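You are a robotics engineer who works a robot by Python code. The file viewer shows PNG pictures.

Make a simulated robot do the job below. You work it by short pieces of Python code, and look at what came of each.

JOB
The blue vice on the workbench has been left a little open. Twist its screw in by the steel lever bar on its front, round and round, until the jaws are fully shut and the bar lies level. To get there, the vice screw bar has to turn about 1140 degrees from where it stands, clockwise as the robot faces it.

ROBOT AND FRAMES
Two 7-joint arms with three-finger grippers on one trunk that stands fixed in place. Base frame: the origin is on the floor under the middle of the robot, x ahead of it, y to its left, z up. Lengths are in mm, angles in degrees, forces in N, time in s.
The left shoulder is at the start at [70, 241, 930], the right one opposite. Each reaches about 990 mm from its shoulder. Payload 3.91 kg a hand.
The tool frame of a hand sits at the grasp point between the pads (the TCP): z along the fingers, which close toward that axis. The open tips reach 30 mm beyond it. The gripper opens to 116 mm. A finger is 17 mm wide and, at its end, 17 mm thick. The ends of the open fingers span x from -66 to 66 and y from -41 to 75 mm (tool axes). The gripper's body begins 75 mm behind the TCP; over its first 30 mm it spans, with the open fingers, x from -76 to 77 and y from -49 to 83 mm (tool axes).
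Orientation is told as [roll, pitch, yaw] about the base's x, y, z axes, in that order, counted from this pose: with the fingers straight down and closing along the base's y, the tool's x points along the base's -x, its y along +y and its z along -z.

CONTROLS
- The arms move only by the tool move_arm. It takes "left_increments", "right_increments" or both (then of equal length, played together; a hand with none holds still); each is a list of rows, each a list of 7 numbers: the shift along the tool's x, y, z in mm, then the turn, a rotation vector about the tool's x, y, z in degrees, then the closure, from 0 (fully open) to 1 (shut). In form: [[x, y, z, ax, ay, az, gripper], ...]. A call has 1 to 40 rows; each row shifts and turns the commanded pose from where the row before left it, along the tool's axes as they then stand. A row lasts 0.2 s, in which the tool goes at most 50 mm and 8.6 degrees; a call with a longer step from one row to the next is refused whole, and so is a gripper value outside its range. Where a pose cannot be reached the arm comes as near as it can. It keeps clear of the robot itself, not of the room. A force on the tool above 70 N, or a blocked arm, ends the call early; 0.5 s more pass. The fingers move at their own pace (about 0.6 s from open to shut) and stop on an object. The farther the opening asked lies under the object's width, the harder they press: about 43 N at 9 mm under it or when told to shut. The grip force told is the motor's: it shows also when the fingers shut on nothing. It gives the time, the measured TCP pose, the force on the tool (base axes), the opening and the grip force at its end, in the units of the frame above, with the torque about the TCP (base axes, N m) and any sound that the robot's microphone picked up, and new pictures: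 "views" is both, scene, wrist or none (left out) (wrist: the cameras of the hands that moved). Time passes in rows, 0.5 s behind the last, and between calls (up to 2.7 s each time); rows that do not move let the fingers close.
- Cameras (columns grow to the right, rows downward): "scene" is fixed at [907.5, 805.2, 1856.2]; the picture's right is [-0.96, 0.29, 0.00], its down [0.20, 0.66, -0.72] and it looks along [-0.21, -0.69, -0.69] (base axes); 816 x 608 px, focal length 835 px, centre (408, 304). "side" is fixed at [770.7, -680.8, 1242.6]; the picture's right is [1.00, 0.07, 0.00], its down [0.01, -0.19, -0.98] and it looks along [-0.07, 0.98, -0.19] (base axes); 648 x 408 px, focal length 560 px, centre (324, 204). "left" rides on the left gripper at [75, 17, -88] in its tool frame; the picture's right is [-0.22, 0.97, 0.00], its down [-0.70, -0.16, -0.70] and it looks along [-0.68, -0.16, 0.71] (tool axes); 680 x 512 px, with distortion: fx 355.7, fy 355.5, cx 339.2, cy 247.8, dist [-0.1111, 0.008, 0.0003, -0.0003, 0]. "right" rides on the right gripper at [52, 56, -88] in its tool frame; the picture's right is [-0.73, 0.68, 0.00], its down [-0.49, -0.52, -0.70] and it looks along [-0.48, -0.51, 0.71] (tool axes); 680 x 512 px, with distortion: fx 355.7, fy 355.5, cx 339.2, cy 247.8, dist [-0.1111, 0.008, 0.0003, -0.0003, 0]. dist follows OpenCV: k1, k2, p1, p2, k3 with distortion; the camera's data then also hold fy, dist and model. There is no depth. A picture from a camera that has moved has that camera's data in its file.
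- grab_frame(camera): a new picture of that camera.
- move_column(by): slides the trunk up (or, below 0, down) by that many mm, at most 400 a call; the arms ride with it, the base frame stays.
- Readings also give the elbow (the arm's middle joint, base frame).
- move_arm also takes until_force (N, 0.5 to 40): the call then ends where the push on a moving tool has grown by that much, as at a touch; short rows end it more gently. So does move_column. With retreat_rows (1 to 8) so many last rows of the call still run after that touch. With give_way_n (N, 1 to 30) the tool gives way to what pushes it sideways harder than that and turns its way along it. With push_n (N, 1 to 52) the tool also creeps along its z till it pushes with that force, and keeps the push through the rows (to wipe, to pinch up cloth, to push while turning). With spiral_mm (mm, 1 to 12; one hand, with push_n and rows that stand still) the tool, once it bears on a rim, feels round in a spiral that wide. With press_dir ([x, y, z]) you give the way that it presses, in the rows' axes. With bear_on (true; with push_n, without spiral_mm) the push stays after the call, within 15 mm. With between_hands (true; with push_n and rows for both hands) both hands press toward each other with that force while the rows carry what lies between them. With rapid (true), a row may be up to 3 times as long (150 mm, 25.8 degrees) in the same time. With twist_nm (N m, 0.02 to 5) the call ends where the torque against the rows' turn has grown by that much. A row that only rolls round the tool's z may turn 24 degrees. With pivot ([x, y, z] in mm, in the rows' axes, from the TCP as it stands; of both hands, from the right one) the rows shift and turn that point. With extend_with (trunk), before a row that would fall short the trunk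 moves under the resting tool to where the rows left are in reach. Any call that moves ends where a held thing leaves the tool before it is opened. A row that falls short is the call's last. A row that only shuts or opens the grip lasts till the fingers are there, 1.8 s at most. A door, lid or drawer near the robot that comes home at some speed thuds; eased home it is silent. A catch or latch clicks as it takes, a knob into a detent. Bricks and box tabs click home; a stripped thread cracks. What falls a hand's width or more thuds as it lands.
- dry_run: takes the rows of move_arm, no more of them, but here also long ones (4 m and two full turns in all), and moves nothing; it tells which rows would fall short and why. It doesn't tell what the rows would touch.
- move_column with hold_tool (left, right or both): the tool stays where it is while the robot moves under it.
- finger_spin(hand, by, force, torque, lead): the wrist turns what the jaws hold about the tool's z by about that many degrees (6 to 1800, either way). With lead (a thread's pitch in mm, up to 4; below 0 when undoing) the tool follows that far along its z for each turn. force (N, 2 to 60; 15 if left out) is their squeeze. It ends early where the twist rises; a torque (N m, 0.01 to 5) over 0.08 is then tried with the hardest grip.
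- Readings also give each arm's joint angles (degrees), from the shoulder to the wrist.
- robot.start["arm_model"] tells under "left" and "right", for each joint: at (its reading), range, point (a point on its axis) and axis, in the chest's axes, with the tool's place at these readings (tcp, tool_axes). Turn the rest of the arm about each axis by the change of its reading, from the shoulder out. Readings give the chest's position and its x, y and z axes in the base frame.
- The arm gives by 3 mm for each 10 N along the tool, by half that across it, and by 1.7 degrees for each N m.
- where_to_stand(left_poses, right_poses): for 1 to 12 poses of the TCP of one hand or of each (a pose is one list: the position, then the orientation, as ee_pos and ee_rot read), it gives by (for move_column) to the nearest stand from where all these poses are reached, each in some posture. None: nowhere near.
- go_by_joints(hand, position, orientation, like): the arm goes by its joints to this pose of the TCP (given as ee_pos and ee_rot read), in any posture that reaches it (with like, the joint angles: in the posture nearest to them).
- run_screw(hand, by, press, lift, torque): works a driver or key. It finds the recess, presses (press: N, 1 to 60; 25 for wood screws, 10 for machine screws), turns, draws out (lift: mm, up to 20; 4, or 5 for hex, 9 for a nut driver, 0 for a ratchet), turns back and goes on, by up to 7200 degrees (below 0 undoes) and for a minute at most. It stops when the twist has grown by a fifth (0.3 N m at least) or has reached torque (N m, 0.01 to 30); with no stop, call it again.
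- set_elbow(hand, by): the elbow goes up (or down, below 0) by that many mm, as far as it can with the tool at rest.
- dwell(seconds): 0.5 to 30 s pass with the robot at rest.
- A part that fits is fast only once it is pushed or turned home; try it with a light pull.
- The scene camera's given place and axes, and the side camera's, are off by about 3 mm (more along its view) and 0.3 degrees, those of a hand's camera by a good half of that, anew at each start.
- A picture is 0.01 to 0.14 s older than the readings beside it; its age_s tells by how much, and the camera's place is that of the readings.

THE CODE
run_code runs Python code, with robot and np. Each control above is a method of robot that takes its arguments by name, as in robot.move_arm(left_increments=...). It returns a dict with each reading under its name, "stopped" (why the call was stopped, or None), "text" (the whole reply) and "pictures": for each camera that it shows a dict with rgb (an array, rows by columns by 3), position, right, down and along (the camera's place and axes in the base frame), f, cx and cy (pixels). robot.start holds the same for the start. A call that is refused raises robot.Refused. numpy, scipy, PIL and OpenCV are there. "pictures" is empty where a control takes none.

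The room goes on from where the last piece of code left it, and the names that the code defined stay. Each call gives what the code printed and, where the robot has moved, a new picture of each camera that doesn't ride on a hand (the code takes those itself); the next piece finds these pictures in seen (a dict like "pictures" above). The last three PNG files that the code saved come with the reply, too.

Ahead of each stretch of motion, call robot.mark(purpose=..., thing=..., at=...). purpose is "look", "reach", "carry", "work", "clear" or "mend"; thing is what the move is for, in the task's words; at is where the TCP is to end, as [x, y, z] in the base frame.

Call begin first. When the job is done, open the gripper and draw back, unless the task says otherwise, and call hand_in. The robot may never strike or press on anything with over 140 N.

Request:
begin()

```text
The code runs in /workdir/runs/start0.
time_s: 0.0
left_ee_pos: [631.7, 328.4, 1146.0]
left_ee_rot: [0.0, 0.1, 0.0]
left_contact_force: [-0.6, -0.2, 0.3]
left_wrist_torque: [0.01, -0.02, 0.01]
left_width: 115.9
left_gripper_force: 0.1
left_joint angles: [154.4, 7.1, -1.3, 49.6, 41.9, -131.4, 42.2]
left_elbow: [258.2, 285.6, 1245.6]
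right_ee_pos: [673.6, -231.2, 1166.8]
right_ee_rot: [-0.1, -0.1, 0.0]
right_contact_force: [-0.2, 0.3, 0.1]
right_wrist_torque: [0.03, 0.01, 0.01]
right_width: 115.9
right_gripper_force: 0.2
right_joint angles: [139.6, 1.6, 11.5, 23.3, 58.8, -157.8, 72.0]
right_elbow: [334.6, -244.1, 1191.5]
trunk travel left (down, up): [-467.0, 373.0]
chest position: [4.2, 0.6, 929.9]
chest axes: [[1.0, -0.0002, -0.0044], [0.0002, 1.0, -0.0003], [0.0044, 0.0003, 1.0]]
at 0 s; pictures: scene, side
```

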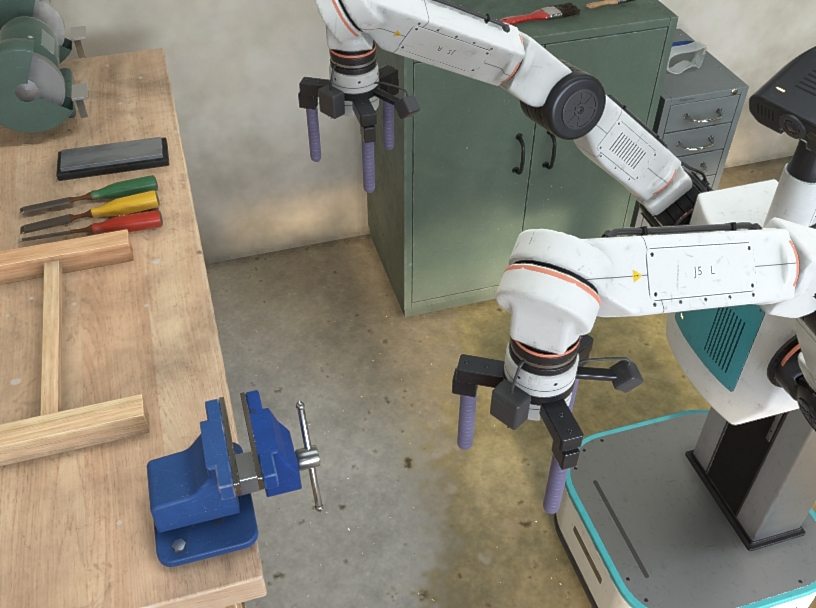

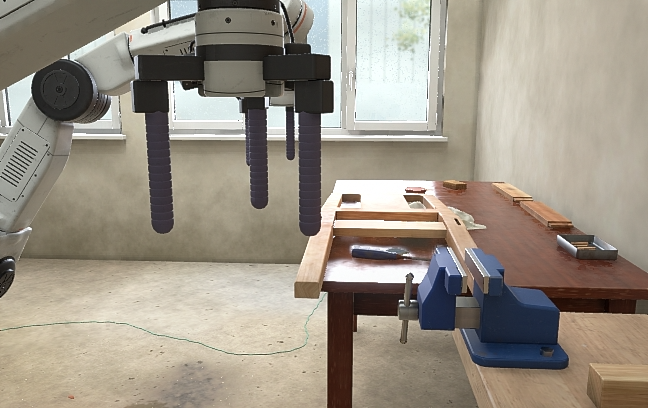

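```python
from PIL import Image
import json
s=robot.start
print(s.keys())
print(s['arm_model'])
P=s['pictures']
for k,v in P.items():
    print(k,{a:b for a,b in v.items() if a!='rgb'})
def crop(img,box,sc,name):
    im=Image.fromarray(img).crop(box); im=im.resize((im.width*sc,im.height*sc),Image.LANCZOS); im.save(name)
crop(P['scene']['rgb'],(180,370,360,540),6,'a.png')
crop(P['side']['rgb'],(380,235,540,375),6,'b.png')
```

```text
dict_keys(['stopped', 'text', 'time_s', 'left_ee_pos', 'left_ee_rot', 'left_contact_force', 'left_wrist_torque', 'left_width', 'left_gripper_force', 'left_joint angles', 'left_elbow', 'right_ee_pos', 'right_ee_rot', 'right_contact_force', 'right_wrist_torque', 'right_width', 'right_gripper_force', 'right_joint angles', 'right_elbow', 'trunk travel left (down, up)', 'chest position', 'chest axes', 'pictures', 'arm_model'])
{'left': {'at': [154.4, 7.14, -1.26, 49.62, 41.87, -131.4, 42.17], 'range': [[-66.0, 170.0], [-23.0, 147.0], [-147.0, 147.0], [2.0, 144.0], [-164.0, 164.0], [-164.0, 164.0], [-172.0, 172.0]], 'point': [[65.9, 164.8, 0.7], [65.9, 240.7, 0.7], [113.1, 254.5, 100.3], [252.5, 287.3, 318.6], [364.1, 302.0, 381.5], [619.3, 327.8, 448.6], [619.7, 327.8, 393.6]], 'axis': [[0.0, -1.0, -0.0003], [-0.9037, -0.0001, 0.4281], [-0.4248, -0.1241, -0.8968], [-0.0731, 0.992, -0.1026], [-0.9626, -0.0971, -0.2531], [-0.5852, -0.6419, 0.4955], [-0.0076, -0.0003, 1.0]], 'slides': [False, False, False, False, False, False, False], 'tcp': [621.0, 327.8, 223.6], 'tool_axes': [[-1.0, 0.0001, -0.0076], [0.0001, 1.0, 0.0003], [0.0076, 0.0003, -1.0]]}, 'right': {'at': [139.57, 1.62, 11.53, 23.34, 58.83, -157.81, 71.97], 'range': [[-66.0, 170.0], [-23.0, 147.0], [-147.0, 147.0], [2.0, 144.0], [-164.0, 164.0], [-164.0, 164.0], [-172.0, 172.0]], 'point':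 [[65.9, -165.4, 0.6], [65.9, -241.3, 0.6], [137.6, -244.5, 85.4], [329.1, -245.3, 262.8], [426.0, -245.1, 347.9], [662.0, -231.0, 467.8], [662.6, -231.0, 412.8]], 'axis': [[0.0, -1.0, -0.0003], [0.764, 0.0002, -0.6452], [0.645, -0.0285, 0.7637], [-0.1348, 0.9794, 0.1504], [0.8902, 0.0531, 0.4524], [0.8281, -0.268, -0.4924], [0.0093, -0.0002, -1.0]], 'slides': [False, False, False, False, False, False, False], 'tcp': [664.2, -231.0, 242.8], 'tool_axes': [[-1.0, 0.0, -0.0093], [0.0, 1.0, -0.0002], [0.0093, -0.0002, -1.0]]}}
scene {'position': array([ 907.5,  805.2, 1856.2]), 'right': array([-0.9574,  0.2888,  0.    ]), 'down': array([ 0.199 ,  0.6596, -0.7248]), 'along': array([-0.2093, -0.6939, -0.689 ]), 'f': 835.2, 'cx': 408.0, 'cy': 304.0, 'age_s': 0.096}
right {'position': array([ 622.4, -175. , 1254.7]), 'right': array([ 7.326e-01,  6.806e-01, -1.000e-04]), 'down': array([ 0.4859, -0.5228,  0.7005]), 'along': array([ 0.4767, -0.5132, -0.7137]), 'f': 355.7, 'cx': 339.2, 'cy': 247.8, 'fy': 355.5, 'dist': array([-0.1111,  0.008 ,  0.0003, -0.0003,  0.    ]), 'model': 'radial', 'age_s': 0.028}
left {'position': array([ 556.8,  345.8, 1235.1]), 'right': array([ 0.224 ,  0.9746, -0.0014]), 'down': array([ 0.6972, -0.1592,  0.699 ]), 'along': array([ 0.681 , -0.1575, -0.7151]), 'f': 355.7, 'cx': 339.2, 'cy': 247.8, 'fy': 355.5, 'dist': array([-0.1111,  0.008 ,  0.0003, -0.0003,  0.    ]), 'model': 'radial', 'age_s': 0.03}
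side {'position': array([ 770.7, -680.8, 1242.6]), 'right': array([0.9975, 0.0711, 0.    ]), 'down': array([ 0.0137, -0.192 , -0.9813]), 'along': array([-0.0698,  0.9788, -0.1925]), 'f': 560.5, 'cx': 324.0, 'cy': 204.0, 'age_s': 0.072}
at 0 s; pictures: a.png, b.png
```

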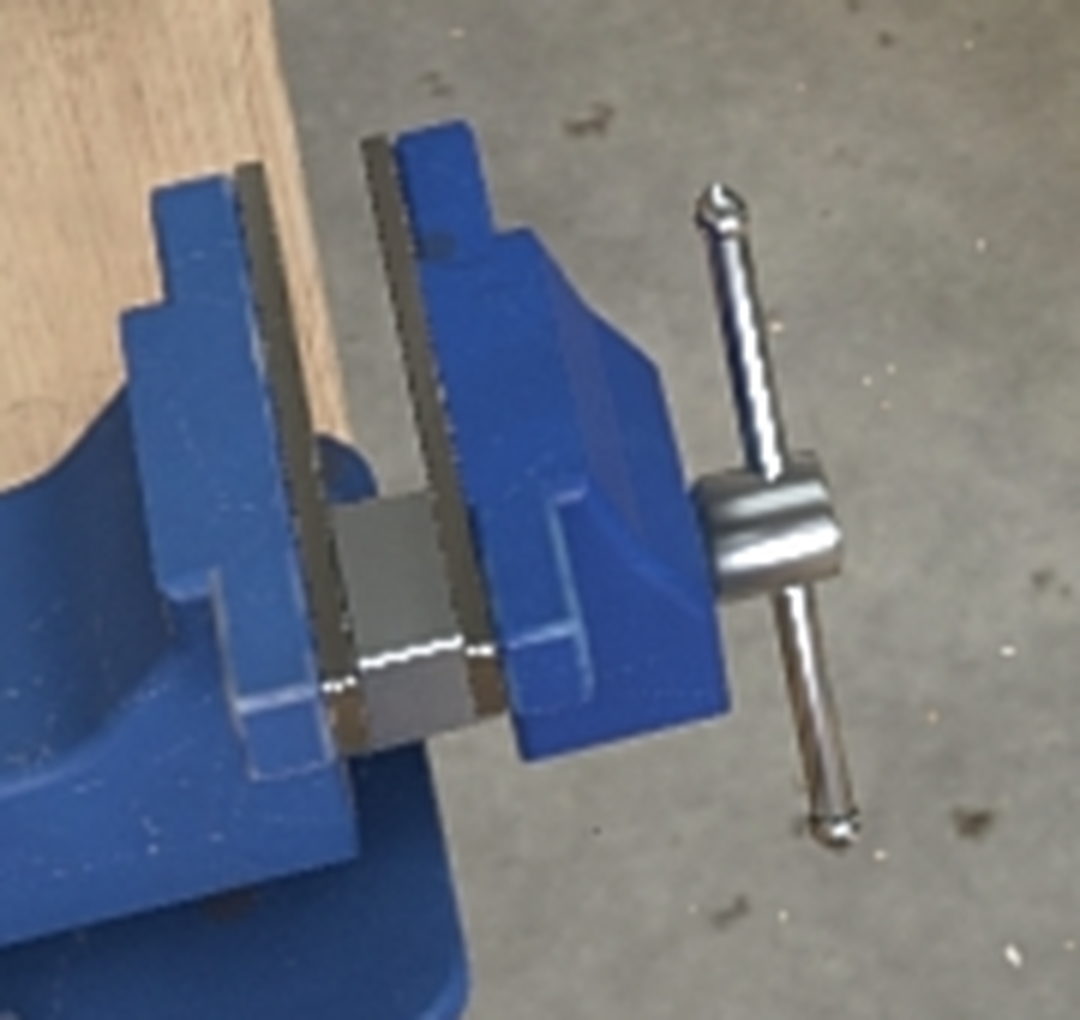

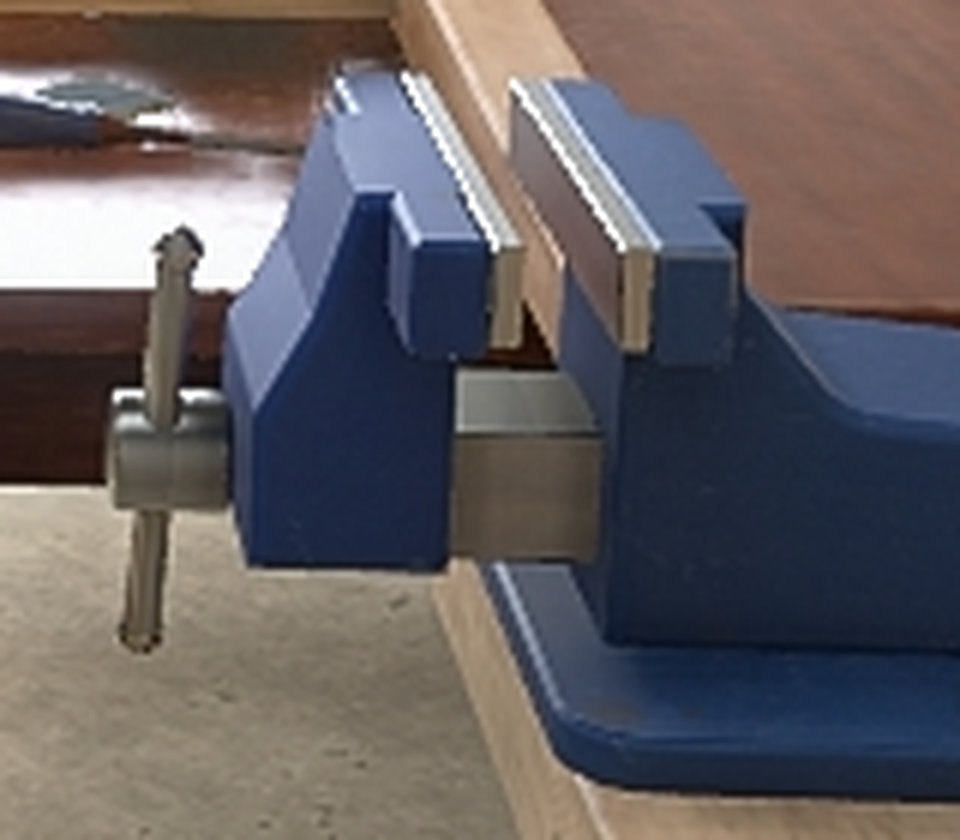

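```python
import cv2
def ray(c,uv):
    u,v=uv
    if 'dist' in c:
        K=np.array([[c['f'],0,c['cx']],[0,c['fy'],c['cy']],[0,0,1]])
        x,y=cv2.undistortPoints(np.array([[[u,v]]],float),K,np.array(c['dist']))[0,0]
    else: x,y=(u-c['cx'])/c['f'],(v-c['cy'])/c['f']
    d=np.array(c['right'])*x+np.array(c['down'])*y+np.array(c['along'])
    return np.array(c['position'],float),d/np.linalg.norm(d)
def tri(*obs):
    A=np.zeros((3,3));b=np.zeros(3);R=[]
    for c,uv in obs:
        o,d=ray(c,uv);M=np.eye(3)-np.outer(d,d);A+=M;b+=M@o;R.append((o,M))
    p=np.linalg.solve(A,b)
    return p,[round(float(np.linalg.norm(M@(p-o))),1) for o,M in R]
def proj(c,p):
    q=np.array(p,float)-c['position'];x,y,z=q@c['right'],q@c['down'],q@c['along']
    x/=z;y/=z
    if 'dist' in c:
        k1,k2,p1,p2,k3=c['dist'];r2=x*x+y*y;f=1+k1*r2+k2*r2*r2
        x,y=x*f+2*p1*x*y+p2*(r2+2*x*x),y*f+p1*(r2+2*y*y)+2*p2*x*y
    return np.array([c['cx']+c['f']*x,c['cy']+c.get('fy',c['f'])*y])
sc=lambda u,v:(P['scene'],(180+u/6-.5,370+v/6-.5))
sd=lambda u,v:(P['side'],(380+u/6-.5,235+v/6-.5))
pts={'endR':(sc(720,208),sd(178,250)),'endL':(sc(835,826),sd(141,632)),'hub':(sc(783,530),sd(160,455)),'hubface':(sc(832,518),sd(112,450)),
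'jawM_R':(sc(364,140),sd(521,247)),'jawF_R':(sc(260,163),sd(622,250)),'jawM_L':(sc(466,652),sd(424,75)),'jawF_L':(sc(356,683),sd(512,82))}
for k,o in pts.items(): print(k,tri(*o))
Image.fromarray(P['left']['rgb']).save('l.png');Image.fromarray(P['right']['rgb']).save('r.png')
```

```text
endR (array([837.95568548,  78.50075326, 991.63740871]), [1.5, 1.5])
endL (array([838.35594216, 155.90630375, 860.4118946 ]), [1.8, 1.8])
hub (array([838.11440706, 118.71858031, 924.80501018]), [1.1, 1.1])
hubface (array([826.54664885, 119.22491164, 925.55135956]), [1.4, 1.4])
jawM_R (array([ 910.87654053,   47.60491337, 1004.51018676]), [1.4, 1.4])
jawF_R (array([ 933.45322957,   47.70460557, 1004.40241108]), [1.8, 1.8])
jawM_L (array([ 910.83741856,  189.08973168, 1005.04226134]), [1.9, 1.9])
jawF_L (array([ 933.53006424,  189.07462411, 1003.62465734]), [1.6, 1.6])
at 0 s; pictures: l.png, r.png
```

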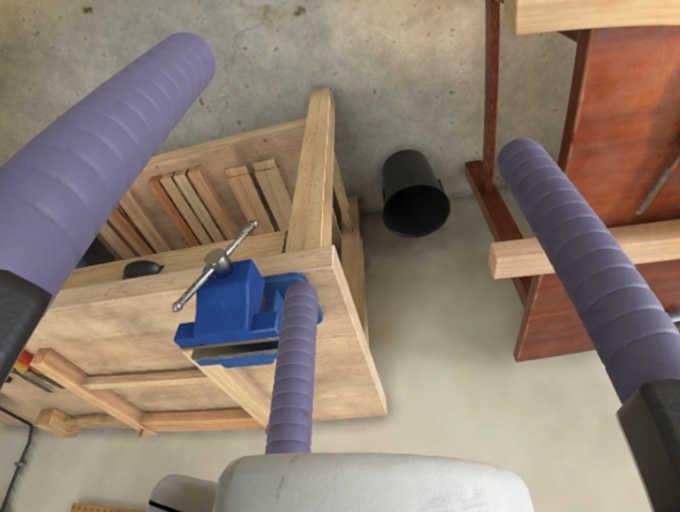

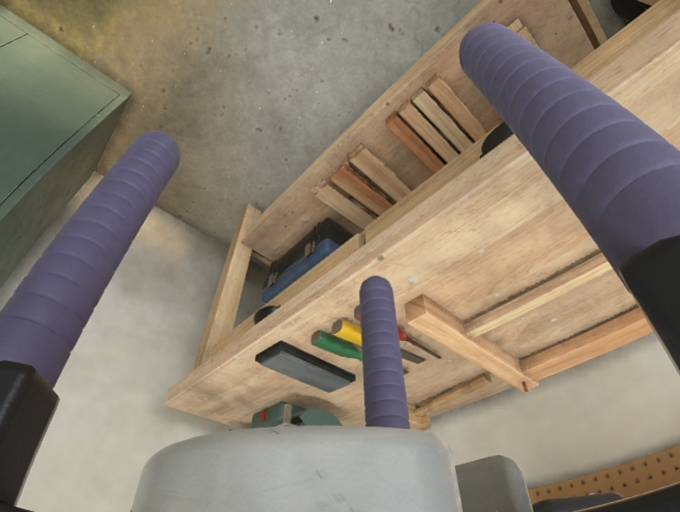

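```python
from scipy.spatial.transform import Rotation as Rot
R0=np.diag([-1.,1,-1])
def Rm(rpy): return Rot.from_euler('xyz',rpy,degrees=True).as_matrix()@R0
print('face UR',tri(sc(655,362),sd(252,415)));print('face UL',tri(sc(715,620),sd(226,318)))
def onplane(o,ax,val):
    p,d=ray(*o);return p+d*(val-p[ax])/d[ax]
print('face LR',onplane(sd(252,567),1,80),'LL',onplane(sc(728,708),1,157))
print('bench corner',tri((P['scene'],(262,577)),(P['left'],(332,270))))
print('frame end',tri((P['side'],(296,283)),(P['left'],(495,277))))
for h in('left','right'):
    R=Rm(s[h+'_ee_rot']);p=np.array(s[h+'_ee_pos'])
    for f in [(0,66.5),(57.6,-33.25),(-57.6,-33.25)]:
        t=p+R@np.array([*f,21.5]);print(h,f,t.round(1),[ (c,proj(P[c],t).round(1)) for c in ('scene','side',h)])
from PIL import ImageDraw
def over(c,box,k,name,spheres=(),lines=()):
    im=Image.fromarray(c['rgb']).crop(box); im=im.resize((im.width*k,im.height*k),Image.BICUBIC);d=ImageDraw.Draw(im)
    T=lambda p:(proj(c,p)+.5-np.array(box[:2]))*k
    for p,r in spheres:
        u=T(p);rr=r*c['f']/((np.array(p)-c['position'])@c['along'])*k
        d.ellipse([u[0]-rr,u[1]-rr,u[0]+rr,u[1]+rr],outline=(255,0,0))
    for a,b in lines: d.line([*T(a),*T(b)],fill=(0,255,0))
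    im.save(name)
def tips(r,h,rad=66.5):
    R=Rm(r[h+'_ee_rot']);p=np.array(r[h+'_ee_pos'])
    return [(p+R@np.array([rad*np.cos(a),rad*np.sin(a),21.5]),8.5) for a in np.radians([90,210,330])]
T=tips(s,'left')+tips(s,'right')
over(P['side'],(130,110,340,250),5,'a.png',T)
over(P['scene'],(290,120,600,530),3,'b.png',T)
over(P['left'],(150,200,340,380),5,'c.png',T[:3]+[(tri(*pts[k])[0],6) for k in('endR','endL','hub')])
```

```text
face UR (array([857.33674173,  83.27854015, 949.57609069]), [1.9, 1.9])
face UL (array([857.9435689 , 155.17454713, 948.25061498]), [2.0, 2.0])
face LR [856.35657541  80.         912.60430346] LL [860.23565854 157.         917.98010019]
bench corner (array([932.01150009, 249.07964174, 884.48071889]), [1.1, 1.1])
frame end (array([704.39395355, 371.91005039, 981.12441822]), [116.5, 116.5])
left (0, 66.5) [ 631.7  394.9 1124.5] [('scene', array([551.6, 506.1])), ('side', array([291.9, 156.2])), ('left', array([520.2, 155.8]))]
left (57.6, -33.25) [ 574.1  295.2 1124.6] [('scene', array([562.8, 418.8])), ('side', array([252.4, 162. ])), ('left', array([185.3,  54.2]))]
left (-57.6, -33.25) [ 689.3  295.2 1124.4] [('scene', array([465. , 443.1])), ('side', array([317.3, 162.7])), ('left', array([300.1, 293.8]))]
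right (0, 66.5) [ 673.6 -164.7 1145.2] [('scene', array([369.3, 186.2])), ('side', array([260.5, 198.9])), ('right', array([492.2,  51.5]))]
right (57.6, -33.25) [ 616.  -264.5 1145.3] [('scene', array([388.7, 143.6])), ('side', array([164.1, 221.3])), ('right', array([154.1, 154.8]))]
right (-57.6, -33.25) [ 731.2 -264.5 1145.5] [('scene', array([315.7, 155.6])), ('side', array([311.2, 223.4])), ('right', array([377.2, 294.5]))]
at 0 s; pictures: a.png, b.png, c.png
```

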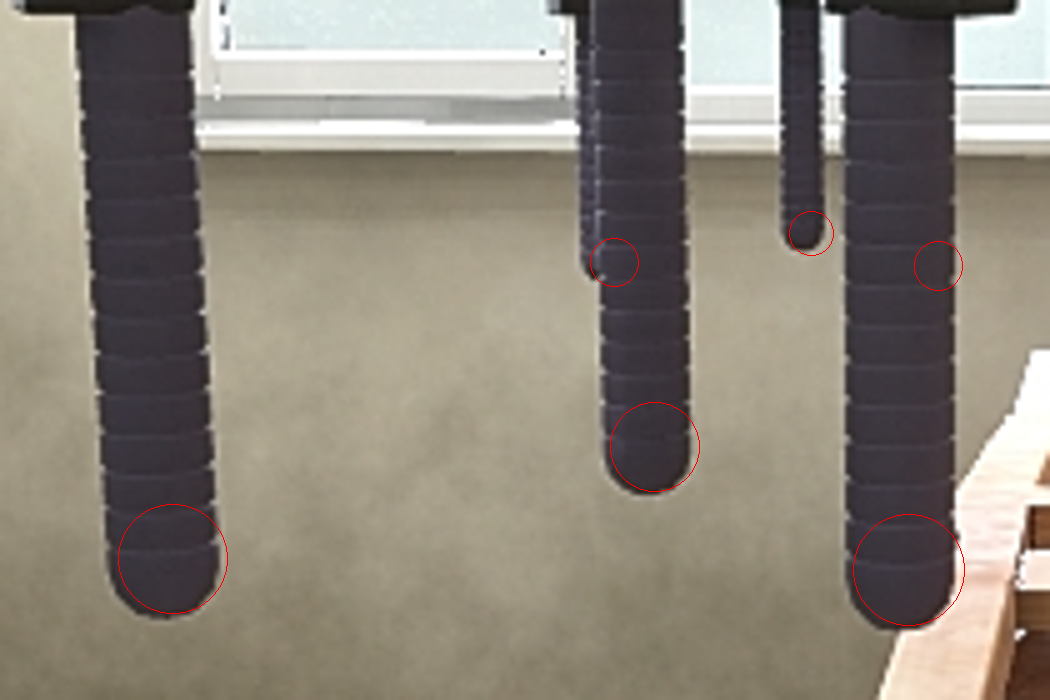

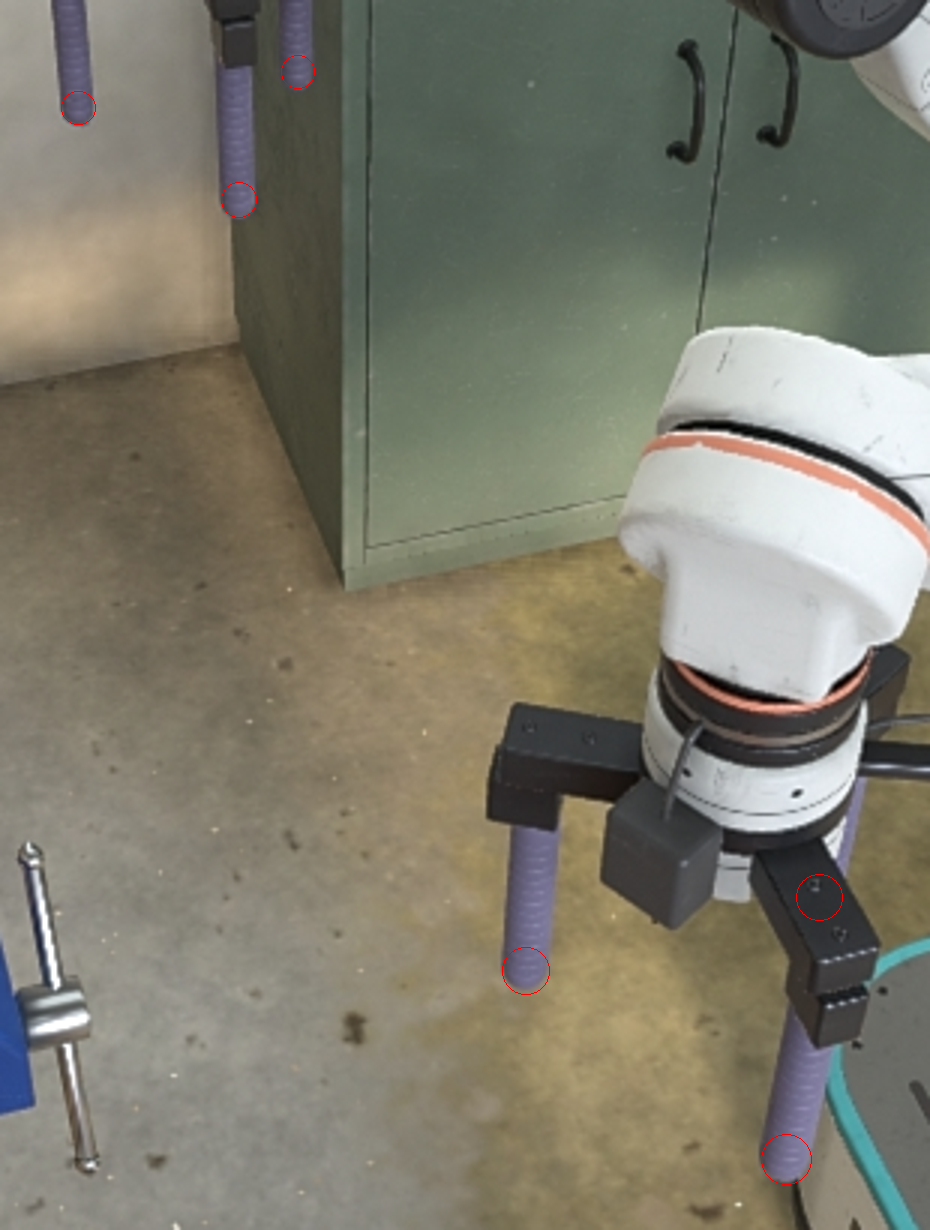

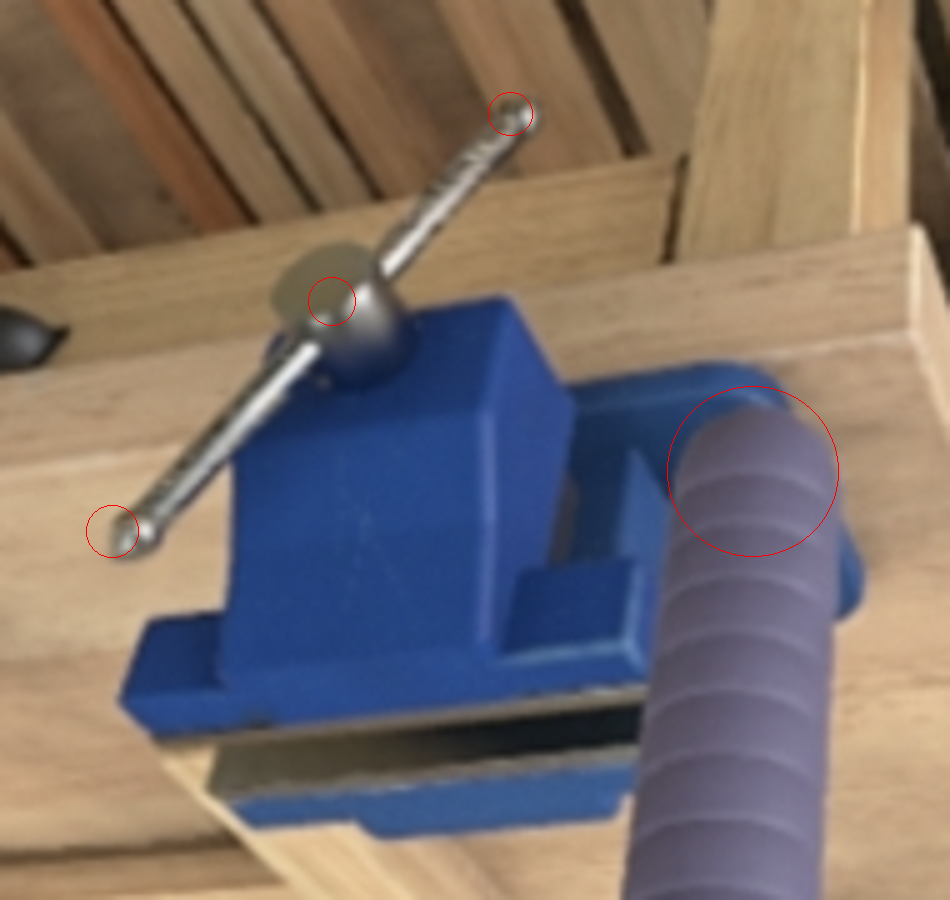

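```python
def rows_from(p,R,poses,g):
    out=[]
    for i,(q,Q) in enumerate(poses):
        gi=g[i] if hasattr(g,'__len__') else g
        out.append([*map(float,R.T@(q-p)),*map(float,Rot.from_matrix(R.T@Q).as_rotvec(degrees=True)),float(gi)]);p,R=q,Q
    return out
def ease(n):
    v=np.minimum(1,np.minimum(np.arange(n)+.7,np.arange(n)[::-1]+.7)/3.5);return np.cumsum(v)/v.sum()
def line(p,R,q,Q,n):
    rv=Rot.from_matrix(R.T@Q).as_rotvec()
    return [(p+(q-p)*t,R@Rot.from_rotvec(rv*t).as_matrix()) for t in ease(n)]
cp=np.array(s['left_ee_pos']);cR=Rm(s['left_ee_rot'])
RW=Rm([0,-90,0]);print(RW.round(2))
H=np.array([841,119,925.]);RAD=56
def cpos(a,x): return np.array([x,H[1]-RAD*np.sin(np.radians(a)),H[2]+RAD*np.cos(np.radians(a))])
pre=cpos(-8,785)
app=line(cp,cR,pre,RW,15)
test=app+[(cpos(-8,825),RW)]+[(cpos(a,825+a/360*22),RW) for a in range(0,361,20)]
print(robot.dry_run(left_increments=rows_from(cp,cR,test,1))['text'])
```

```text
[[-0.  0.  1.]
 [ 0.  1.  0.]
 [-1.  0. -0.]]
every row is in reach
at 0 s; pictures: scene, side
```

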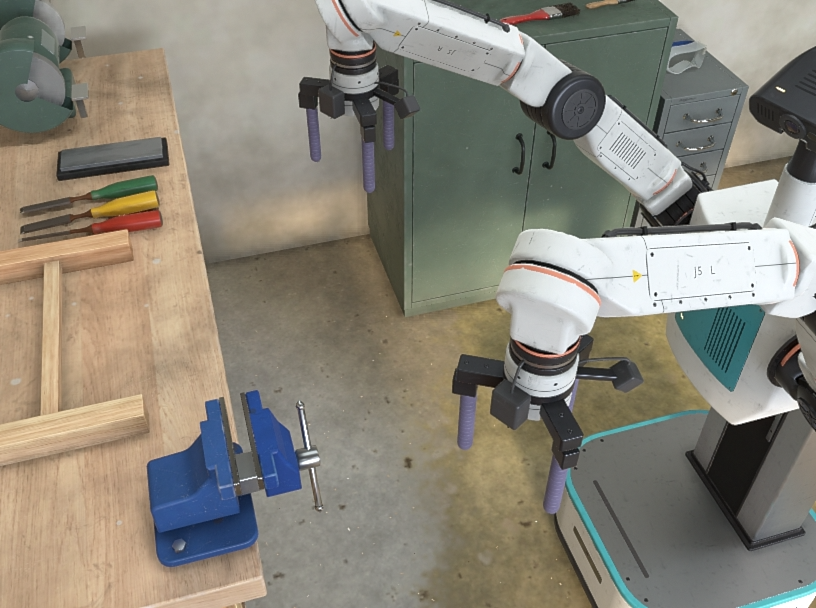

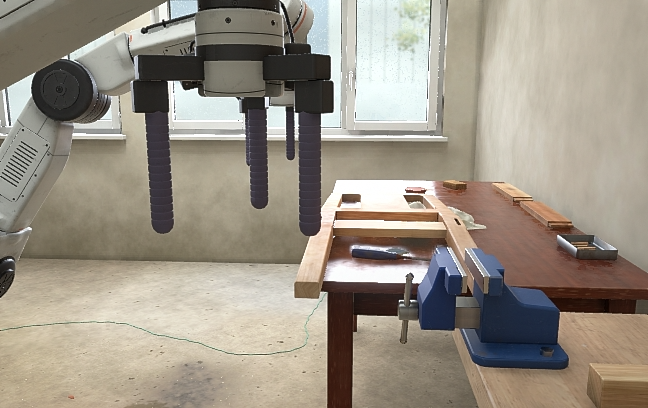

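```python
robot.mark(purpose='reach',thing='steel lever bar of the vice',at=[float(v) for v in cpos(-8,824)])
g=np.clip((np.arange(15)-2)/8,0,1)
r=robot.move_arm(left_increments=rows_from(cp,cR,app,g),views='both')
cp,cR=app[-1]
print(r['text'],cp)
Q=r['pictures'];print(Q.keys())
Image.fromarray(Q['left']['rgb']).save('l.png')
T=tips(r,'left',9.8)
if 'side' in Q: over(Q['side'],(340,240,480,360),7,'a.png',T)
over(Q['scene'],(250,370,400,530),6,'b.png',T)
```

```text
time_s: 3.0
left_ee_pos: [711.2, 221.0, 1060.2]
left_ee_rot: [-0.2, -47.4, 0.1]
left_contact_force: [-0.2, -0.5, 1.0]
left_wrist_torque: [0.02, -0.01, -0.03]
left_width: 43.5
left_gripper_force: 0.1
left_joint angles: [170.1, -15.7, -10.9, 97.3, 45.9, -35.7, -16.1]
left_elbow: [162.1, 147.9, 1276.5]
left hand out of reach, approached as far as the arm can: row 8 (row 8: the arm would meet the robot's body; short by 4.0 mm and 1.0 degrees)
right_ee_pos: [674.0, -232.0, 1166.5]
right_ee_rot: [0.0, -0.1, 0.0]
right_contact_force: [0.9, -0.6, -0.3]
right_wrist_torque: [0.05, 0.03, 0.0]
right_width: 115.9
right_gripper_force: 0.1
right_joint angles: [139.2, 1.6, 11.7, 22.8, 59.6, -158.9, 73.0]
right_elbow: [335.2, -246.8, 1190.1]
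left joints allow a turn about the tool's z of: [150.0, -10.0]
trunk travel left (down, up): [-467.0, 373.0]
chest position: [3.5, 0.5, 930.0]
chest axes: [[1.0, 0.0, -0.0039], [0.0, 1.0, 0.0005], [0.0039, -0.0005, 1.0]] [785.         126.79369365 980.45501185]
dict_keys(['scene', 'left'])
at 3 s; pictures: scene, side, l.png, b.png
```

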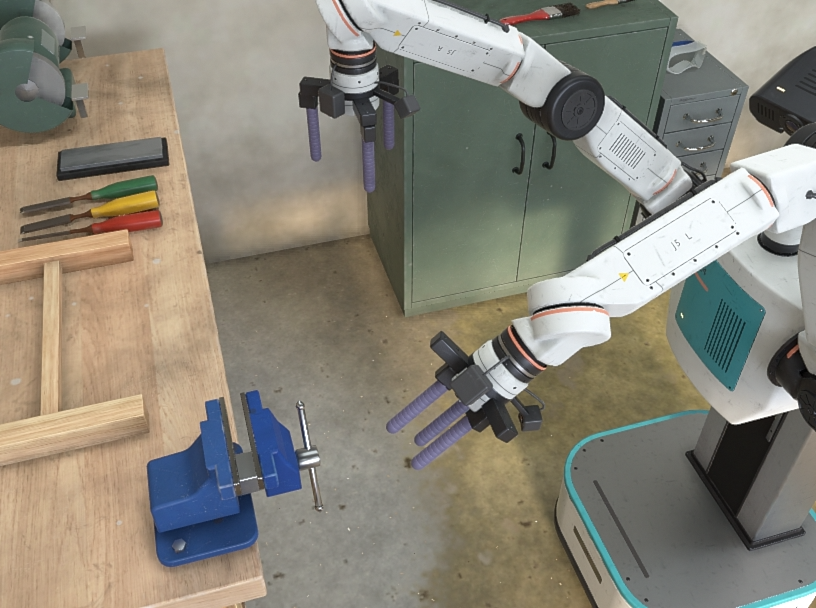

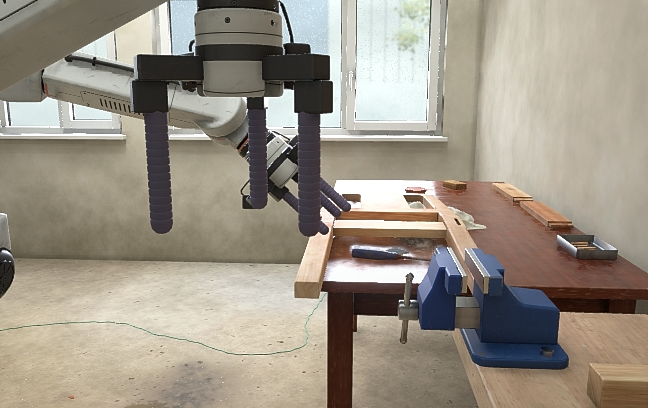

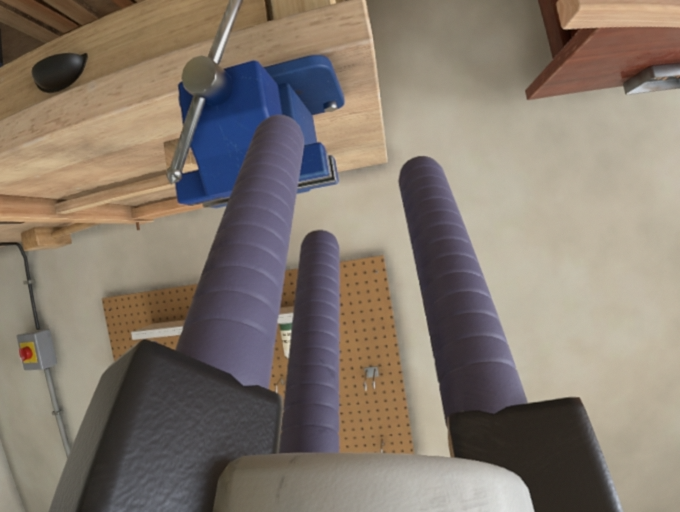

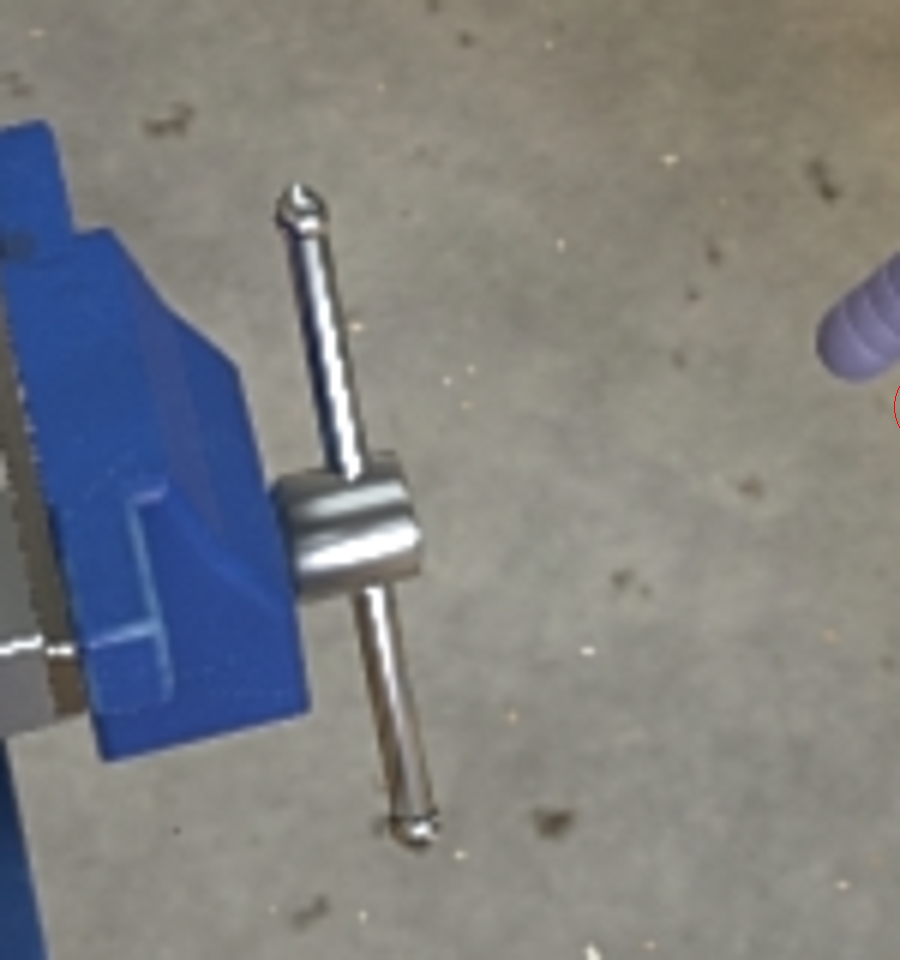

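```python
from scipy.optimize import least_squares
AM=s['arm_model']['left']
def fk(q,rr=None):
    rr=rr or r
    R=np.eye(3);t=np.zeros(3);pts=[]
    for i in range(7):
        p=np.array(AM['point'][i]);a=np.array(AM['axis'][i]);a=a/np.linalg.norm(a)
        pts.append(R@p+t)
        Ri=Rot.from_rotvec(a*np.radians(q[i]-AM['at'][i])).as_matrix()
        t=t+R@(p-Ri@p);R=R@Ri
    C=np.array(rr['chest axes']).T;c=np.array(rr['chest position'])
    return C@(R@np.array(AM['tcp'])+t)+c,C@R@np.array(AM['tool_axes']).T,[C@p+c for p in pts]
q0=np.array(r['left_joint angles']);p,R,pp=fk(q0);print(p,pp[3],Rot.from_matrix(R@R0).as_euler('xyz',degrees=True))
lo,hi=np.array(AM['range']).T
def ik(p,R,q,ez=None):
    def f(x):
        a,B,pp=fk(x)
        return np.r_[a-p,5*Rot.from_matrix(B.T@R).as_rotvec(degrees=True),0 if ez is None else .3*(pp[3][2]-ez),.002*(x-q)]
    o=least_squares(f,np.clip(q,lo+1,hi-1),bounds=(lo,hi));return o.x,np.abs(o.fun[:7]).max()
for ez in (1200,1100,1000,900,800,700):
    for seed in ([120,30,-50,90,0,-60,0],[120,30,-50,90,0,60,0],[120,30,50,90,0,60,0],[120,30,50,90,0,-60,0]):
        q,e=ik(pre,RW,np.array(seed,float),ez)
        if e<1: print(ez,q.round(0),fk(q)[2][3].round(0))
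r1=r
over(Q['left'],(130,0,300,200),5,'c.png',[(H,5),(H+[-12,0,0],14),(H+[0,-38.5,66],6)])
```

```text
[ 707.28156585  221.6452552  1063.72717427] [ 162.27685542  146.67159761 1277.68619335] [-2.10929996e-01 -4.76425964e+01 -7.53125620e-03]
1200 [143.  17.  30. 107.   0.  64. -58.] [ 309.  331. 1200.]
1200 [143.  17.  30. 107.   0.  64. -58.] [ 309.  331. 1200.]
1200 [143.  17.  30. 107.   0.  64. -58.] [ 309.  331. 1200.]
1200 [143.  17.  30. 107.   0.  64. -58.] [ 309.  331. 1200.]
1100 [125.  34.  54. 107.  -7.  71. -87.] [ 342.  429. 1100.]
1100 [125.  34.  54. 107.  -7.  71. -87.] [ 342.  429. 1100.]
1100 [125.  34.  54. 107.  -7.  71. -87.] [ 342.  429. 1100.]
1100 [125.  34.  54. 107.  -7.  71. -87.] [ 342.  429. 1100.]
1000 [ 105.   41.   80.  107.  -13.   75. -107.] [ 360.  462. 1000.]
1000 [ 105.   41.   80.  107.  -13.   75. -107.] [ 360.  462. 1000.]
1000 [ 105.   41.   80.  107.  -13.   75. -107.] [ 360.  462. 1000.]
1000 [ 105.   41.   80.  107.  -13.   75. -107.] [ 360.  462. 1000.]
900 [  82.   41.  106.  107.  -19.   77. -125.] [369. 459. 900.]
900 [  82.   41.  106.  107.  -19.   77. -125.] [369. 459. 900.]
900 [  82.   41.  106.  107.  -19.   77. -125.] [369. 459. 900.]
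900 [  82.   41.  106.  107.  -19.   77. -125.] [369. 459. 900.]
800 [  63.   32.  130.  107.  -25.   78. -144.] [369. 417. 800.]
800 [  63.   32.  130.  107.  -25.   78. -144.] [369. 417. 800.]
800 [  63.   32.  130.  107.  -25.   78. -144.] [369. 417. 800.]
800 [  63.   32.  130.  107.  -25.   78. -144.] [369. 417. 800.]
at 3 s; pictures: c.png
```

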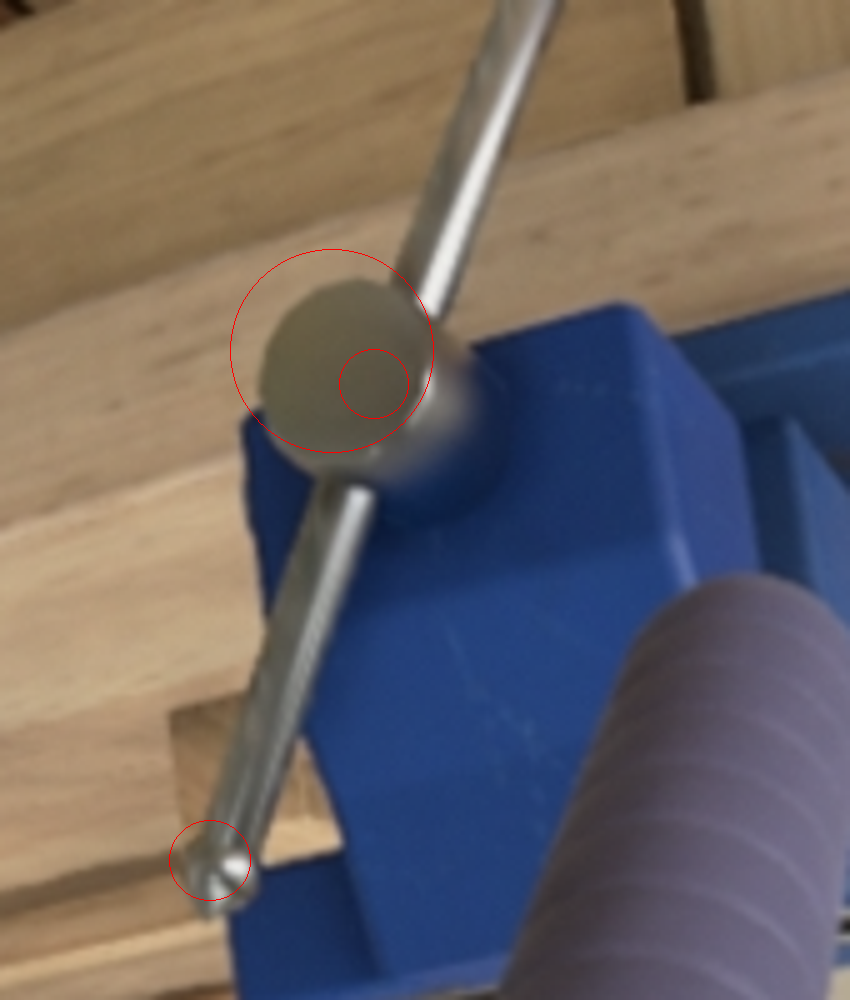

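```python
pre=cpos(-8,780)
qg,e=ik(pre,RW,np.array([125,34,54,107,-7,71,-87.]),1080)
print(qg.round(1))
for t in np.linspace(0,1,11):
    p,R,pp=fk(q0+(qg-q0)*t);print(round(t,1),p.round(0),(p+30*R[:,2]).round(0),R[:,2].round(2),pp[3].round(0))
q=qg
for a in range(0,361,45):
    q,e=ik(cpos(a,835),RW,q,1050+28*np.cos(np.radians(a)));print(a,q.round(0),round(e,2))
```

```text
[121.5  37.   59.3 107.7  -8.1  73.1 -91.6]
0.0 [ 707.  222. 1064.] [ 729.  222. 1044.] [ 0.74 -0.   -0.67] [ 162.  147. 1278.]
0.1 [ 733.  192. 1008.] [755. 190. 988.] [ 0.74 -0.06 -0.66] [ 193.  176. 1275.]
0.2 [750. 158. 961.] [773. 154. 942.] [ 0.76 -0.13 -0.64] [ 224.  206. 1267.]
0.3 [760. 124. 927.] [784. 118. 909.] [ 0.78 -0.19 -0.6 ] [ 252.  236. 1254.]
0.4 [766.  91. 905.] [790.  84. 889.] [ 0.81 -0.25 -0.53] [ 277.  266. 1237.]
0.5 [769.  65. 898.] [794.  56. 884.] [ 0.84 -0.29 -0.45] [ 300.  296. 1217.]
0.6 [772.  48. 902.] [798.  39. 891.] [ 0.88 -0.31 -0.36] [ 318.  326. 1193.]
0.7 [775.  44. 916.] [802.  36. 908.] [ 0.92 -0.29 -0.26] [ 332.  356. 1167.]
0.8 [778.  56. 936.] [807.  49. 932.] [ 0.96 -0.23 -0.16] [ 341.  385. 1139.]
0.9 [780.  84. 959.] [810.  80. 957.] [ 0.99 -0.13 -0.07] [ 346.  414. 1110.]
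1.0 [780. 127. 980.] [810. 127. 980.] [ 1. -0. -0.] [ 345.  441. 1080.]
0 [119.  31.  59.  96.  -5.  66. -88.] 0.0
45 [117.  27.  60.  94.  -7.  70. -89.] 0.0
90 [113.  24.  60.  93. -11.  73. -87.] 0.0
135 [110.  26.  58.  94. -16.  74. -84.] 0.0
180 [109.  30.  57.  96. -19.  71. -81.] 0.0
225 [112.  35.  55.  98. -19.  67. -81.] 0.0
270 [116.  37.  55.  99. -14.  64. -82.] 0.0
315 [119.  36.  56.  98.  -8.  63. -85.] 0.0
360 [119.  31.  59.  96.  -5.  66. -88.] 0.0
at 3 s; pictures: none, as the robot has not moved
```

```python
p0=np.array(r['left_ee_pos']);Rr=Rm(r['left_ee_rot'])
rv=Rot.from_matrix(Rr.T@RW).as_rotvec()
for fr in (.4,.6,1):
  for ez in (1270,1250,1220,1190,1150,1100):
    pt=p0+(pre-p0)*fr;Rt=Rr@Rot.from_rotvec(rv*fr).as_matrix()
    qq,e=ik(pt,Rt,np.array([143,17,30,107,0,50,-58.]),ez)
    if e>1: continue
    path=np.array([fk(q0+(qq-q0)*t)[0] for t in np.linspace(0,1,21)])
    u=(pt-p0)/np.linalg.norm(pt-p0);d=path-p0;dev=np.linalg.norm(d-np.outer(np.clip(d@u,0,np.linalg.norm(pt-p0)),u),axis=1).max()
    print(fr,ez,qq.round(0),'dev',round(dev),'len',round(np.linalg.norm(np.diff(path,axis=0),axis=1).sum()),round(np.linalg.norm(pt-p0)),path.min(0).round(0),path.max(0).round(0))
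test=line(p0,Rr,pre,RW,9)+[(cpos(-8,825),RW)]+[(cpos(a,825+a/360*22),RW) for a in range(0,361,20)]
print(robot.dry_run(left_increments=rows_from(p0,Rr,test,1))['text'])
```

```text
0.4 1270 [164.  14.  18. 106.  67.  25. -89.] dev 22 len 88 57 [ 707.  177. 1028.] [ 751.  222. 1064.]
0.4 1250 [161.  22.  26. 106.  64.  34. -97.] dev 24 len 101 57 [ 707.  170. 1028.] [ 756.  222. 1064.]
0.4 1220 [ 156.   30.   34.  106.   58.   44. -105.] dev 36 len 129 57 [ 707.  156. 1028.] [ 762.  222. 1064.]
0.4 1190 [ 150.   36.   43.  106.   53.   51. -112.] dev 54 len 171 57 [ 707.  137. 1015.] [ 765.  222. 1064.]
0.4 1150 [ 142.   42.   54.  106.   47.   60. -119.] dev 88 len 243 57 [707. 106. 993.] [ 766.  222. 1064.]
0.4 1100 [ 130.   46.   69.  106.   40.   70. -127.] dev 140 len 358 57 [707.  57. 963.] [ 762.  222. 1064.]
0.6 1270 [161.   7.  16. 109.  32.  29. -51.] dev 12 len 97 85 [ 707.  164. 1011.] [ 755.  222. 1064.]
0.6 1250 [158.  17.  24. 109.  36.  37. -69.] dev 10 len 108 85 [ 707.  162. 1007.] [ 759.  222. 1064.]
0.6 1220 [153.  26.  32. 109.  35.  45. -83.] dev 24 len 140 85 [707. 148. 997.] [ 762.  222. 1064.]
0.6 1190 [147.  32.  40. 109.  33.  52. -92.] dev 44 len 182 85 [707. 131. 985.] [ 764.  222. 1064.]
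0.6 1150 [ 140.   39.   51.  109.   30.   59. -102.] dev 76 len 251 85 [707. 102. 967.] [ 765.  222. 1064.]
0.6 1100 [ 129.   44.   64.  109.   25.   67. -113.] dev 126 len 356 85 [707.  57. 940.] [ 760.  222. 1064.]
1 1220 [147.  11.  24. 108.   1.  62. -50.] dev 36 len 181 141 [707. 127. 969.] [ 788.  222. 1064.]
1 1190 [141.  20.  33. 108.  -1.  66. -63.] dev 35 len 206 141 [707. 121. 954.] [ 788.  222. 1064.]
1 1150 [134.  28.  43. 108.  -4.  69. -75.] dev 51 len 259 141 [707.  99. 934.] [ 786.  222. 1064.]
1 1100 [125.  35.  54. 108.  -7.  72. -87.] dev 92 len 346 141 [707.  61. 908.] [ 781.  222. 1064.]
left hand would fall short: row 2, 3, 4, 5, 6, 7, 8, 9 (row 2: the arm would meet the robot's body; short by 11.0 mm and 4.0 degrees; another posture of the arm reaches the last pose; with extend_with the robot looks for a place from which the rows are in reach)
at 3 s; pictures: scene, side
```

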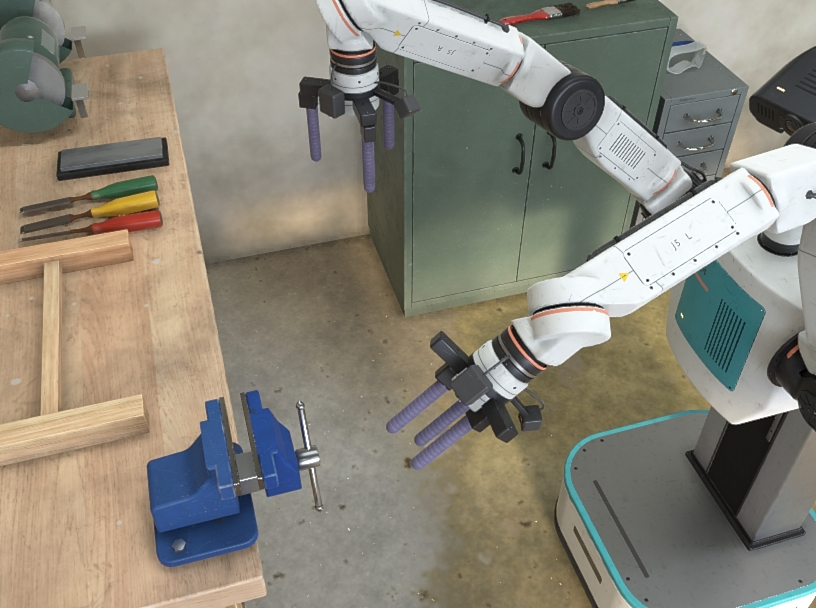

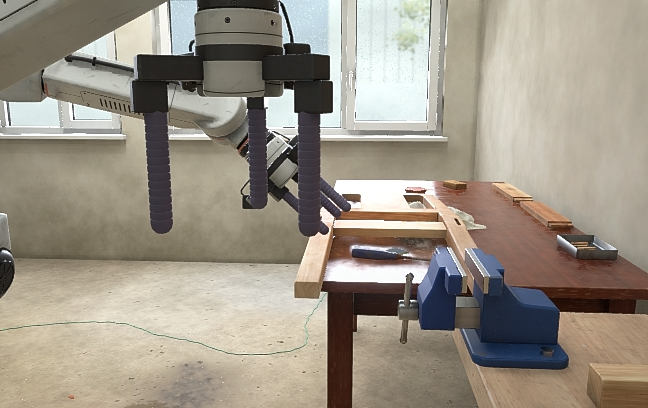

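```python
pre=cpos(-8,770)
qg,e=ik(pre,RW,np.array([141,20,33,108,-1,66,-63.]),1180)
robot.mark(purpose='reach',thing='steel lever bar of the vice',at=[float(v) for v in cpos(-8,825)])
r=robot.go_by_joints(hand='left',position=pre.tolist(),orientation=[0,-90,0],like=qg.tolist())
print(r['text'])
Q={c:robot.grab_frame(camera=c)['pictures'][c] for c in('left','side','scene')}
Image.fromarray(Q['left']['rgb']).save('l.png')
T=tips(r,'left',r['left_width']/2+8.5)
over(Q['side'],(340,240,480,360),7,'a.png',T+[(H,5)])
over(Q['scene'],(250,370,400,530),6,'b.png',T+[(H,5)])
print(Rm(r['left_ee_rot']).round(3))
```

```text
time_s: 7.5
left_ee_pos: [769.5, 127.5, 979.7]
left_ee_rot: [32.5, -89.9, -32.5]
left_contact_force: [-0.8, -0.5, -0.2]
left_wrist_torque: [0.0, 0.01, -0.02]
left_width: 43.5
left_gripper_force: 0.1
left_joint angles: [141.7, 22.4, 34.7, 110.5, -1.5, 68.1, -66.3]
left_elbow: [307.6, 363.1, 1187.4]
right_ee_pos: [674.3, -230.4, 1166.1]
right_ee_rot: [0.0, -0.1, 0.0]
right_contact_force: [0.0, 0.6, 0.0]
right_wrist_torque: [0.01, -0.02, 0.01]
right_width: 115.9
right_gripper_force: 0.1
right_joint angles: [139.1, 1.6, 11.9, 22.4, 60.2, -159.7, 73.8]
right_elbow: [335.2, -241.0, 1187.5]
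trunk travel left (down, up): [-467.0, 373.0]
chest position: [3.7, -0.1, 928.5]
chest axes: [[1.0, 0.0, -0.0044], [0.0, 1.0, -0.0001], [0.0044, 0.0001, 1.0]]
[[-0.001  0.     1.   ]
 [ 0.001  1.     0.   ]
 [-1.     0.001 -0.001]]
at 8 s; pictures: scene, side, l.png, a.png, b.png
```

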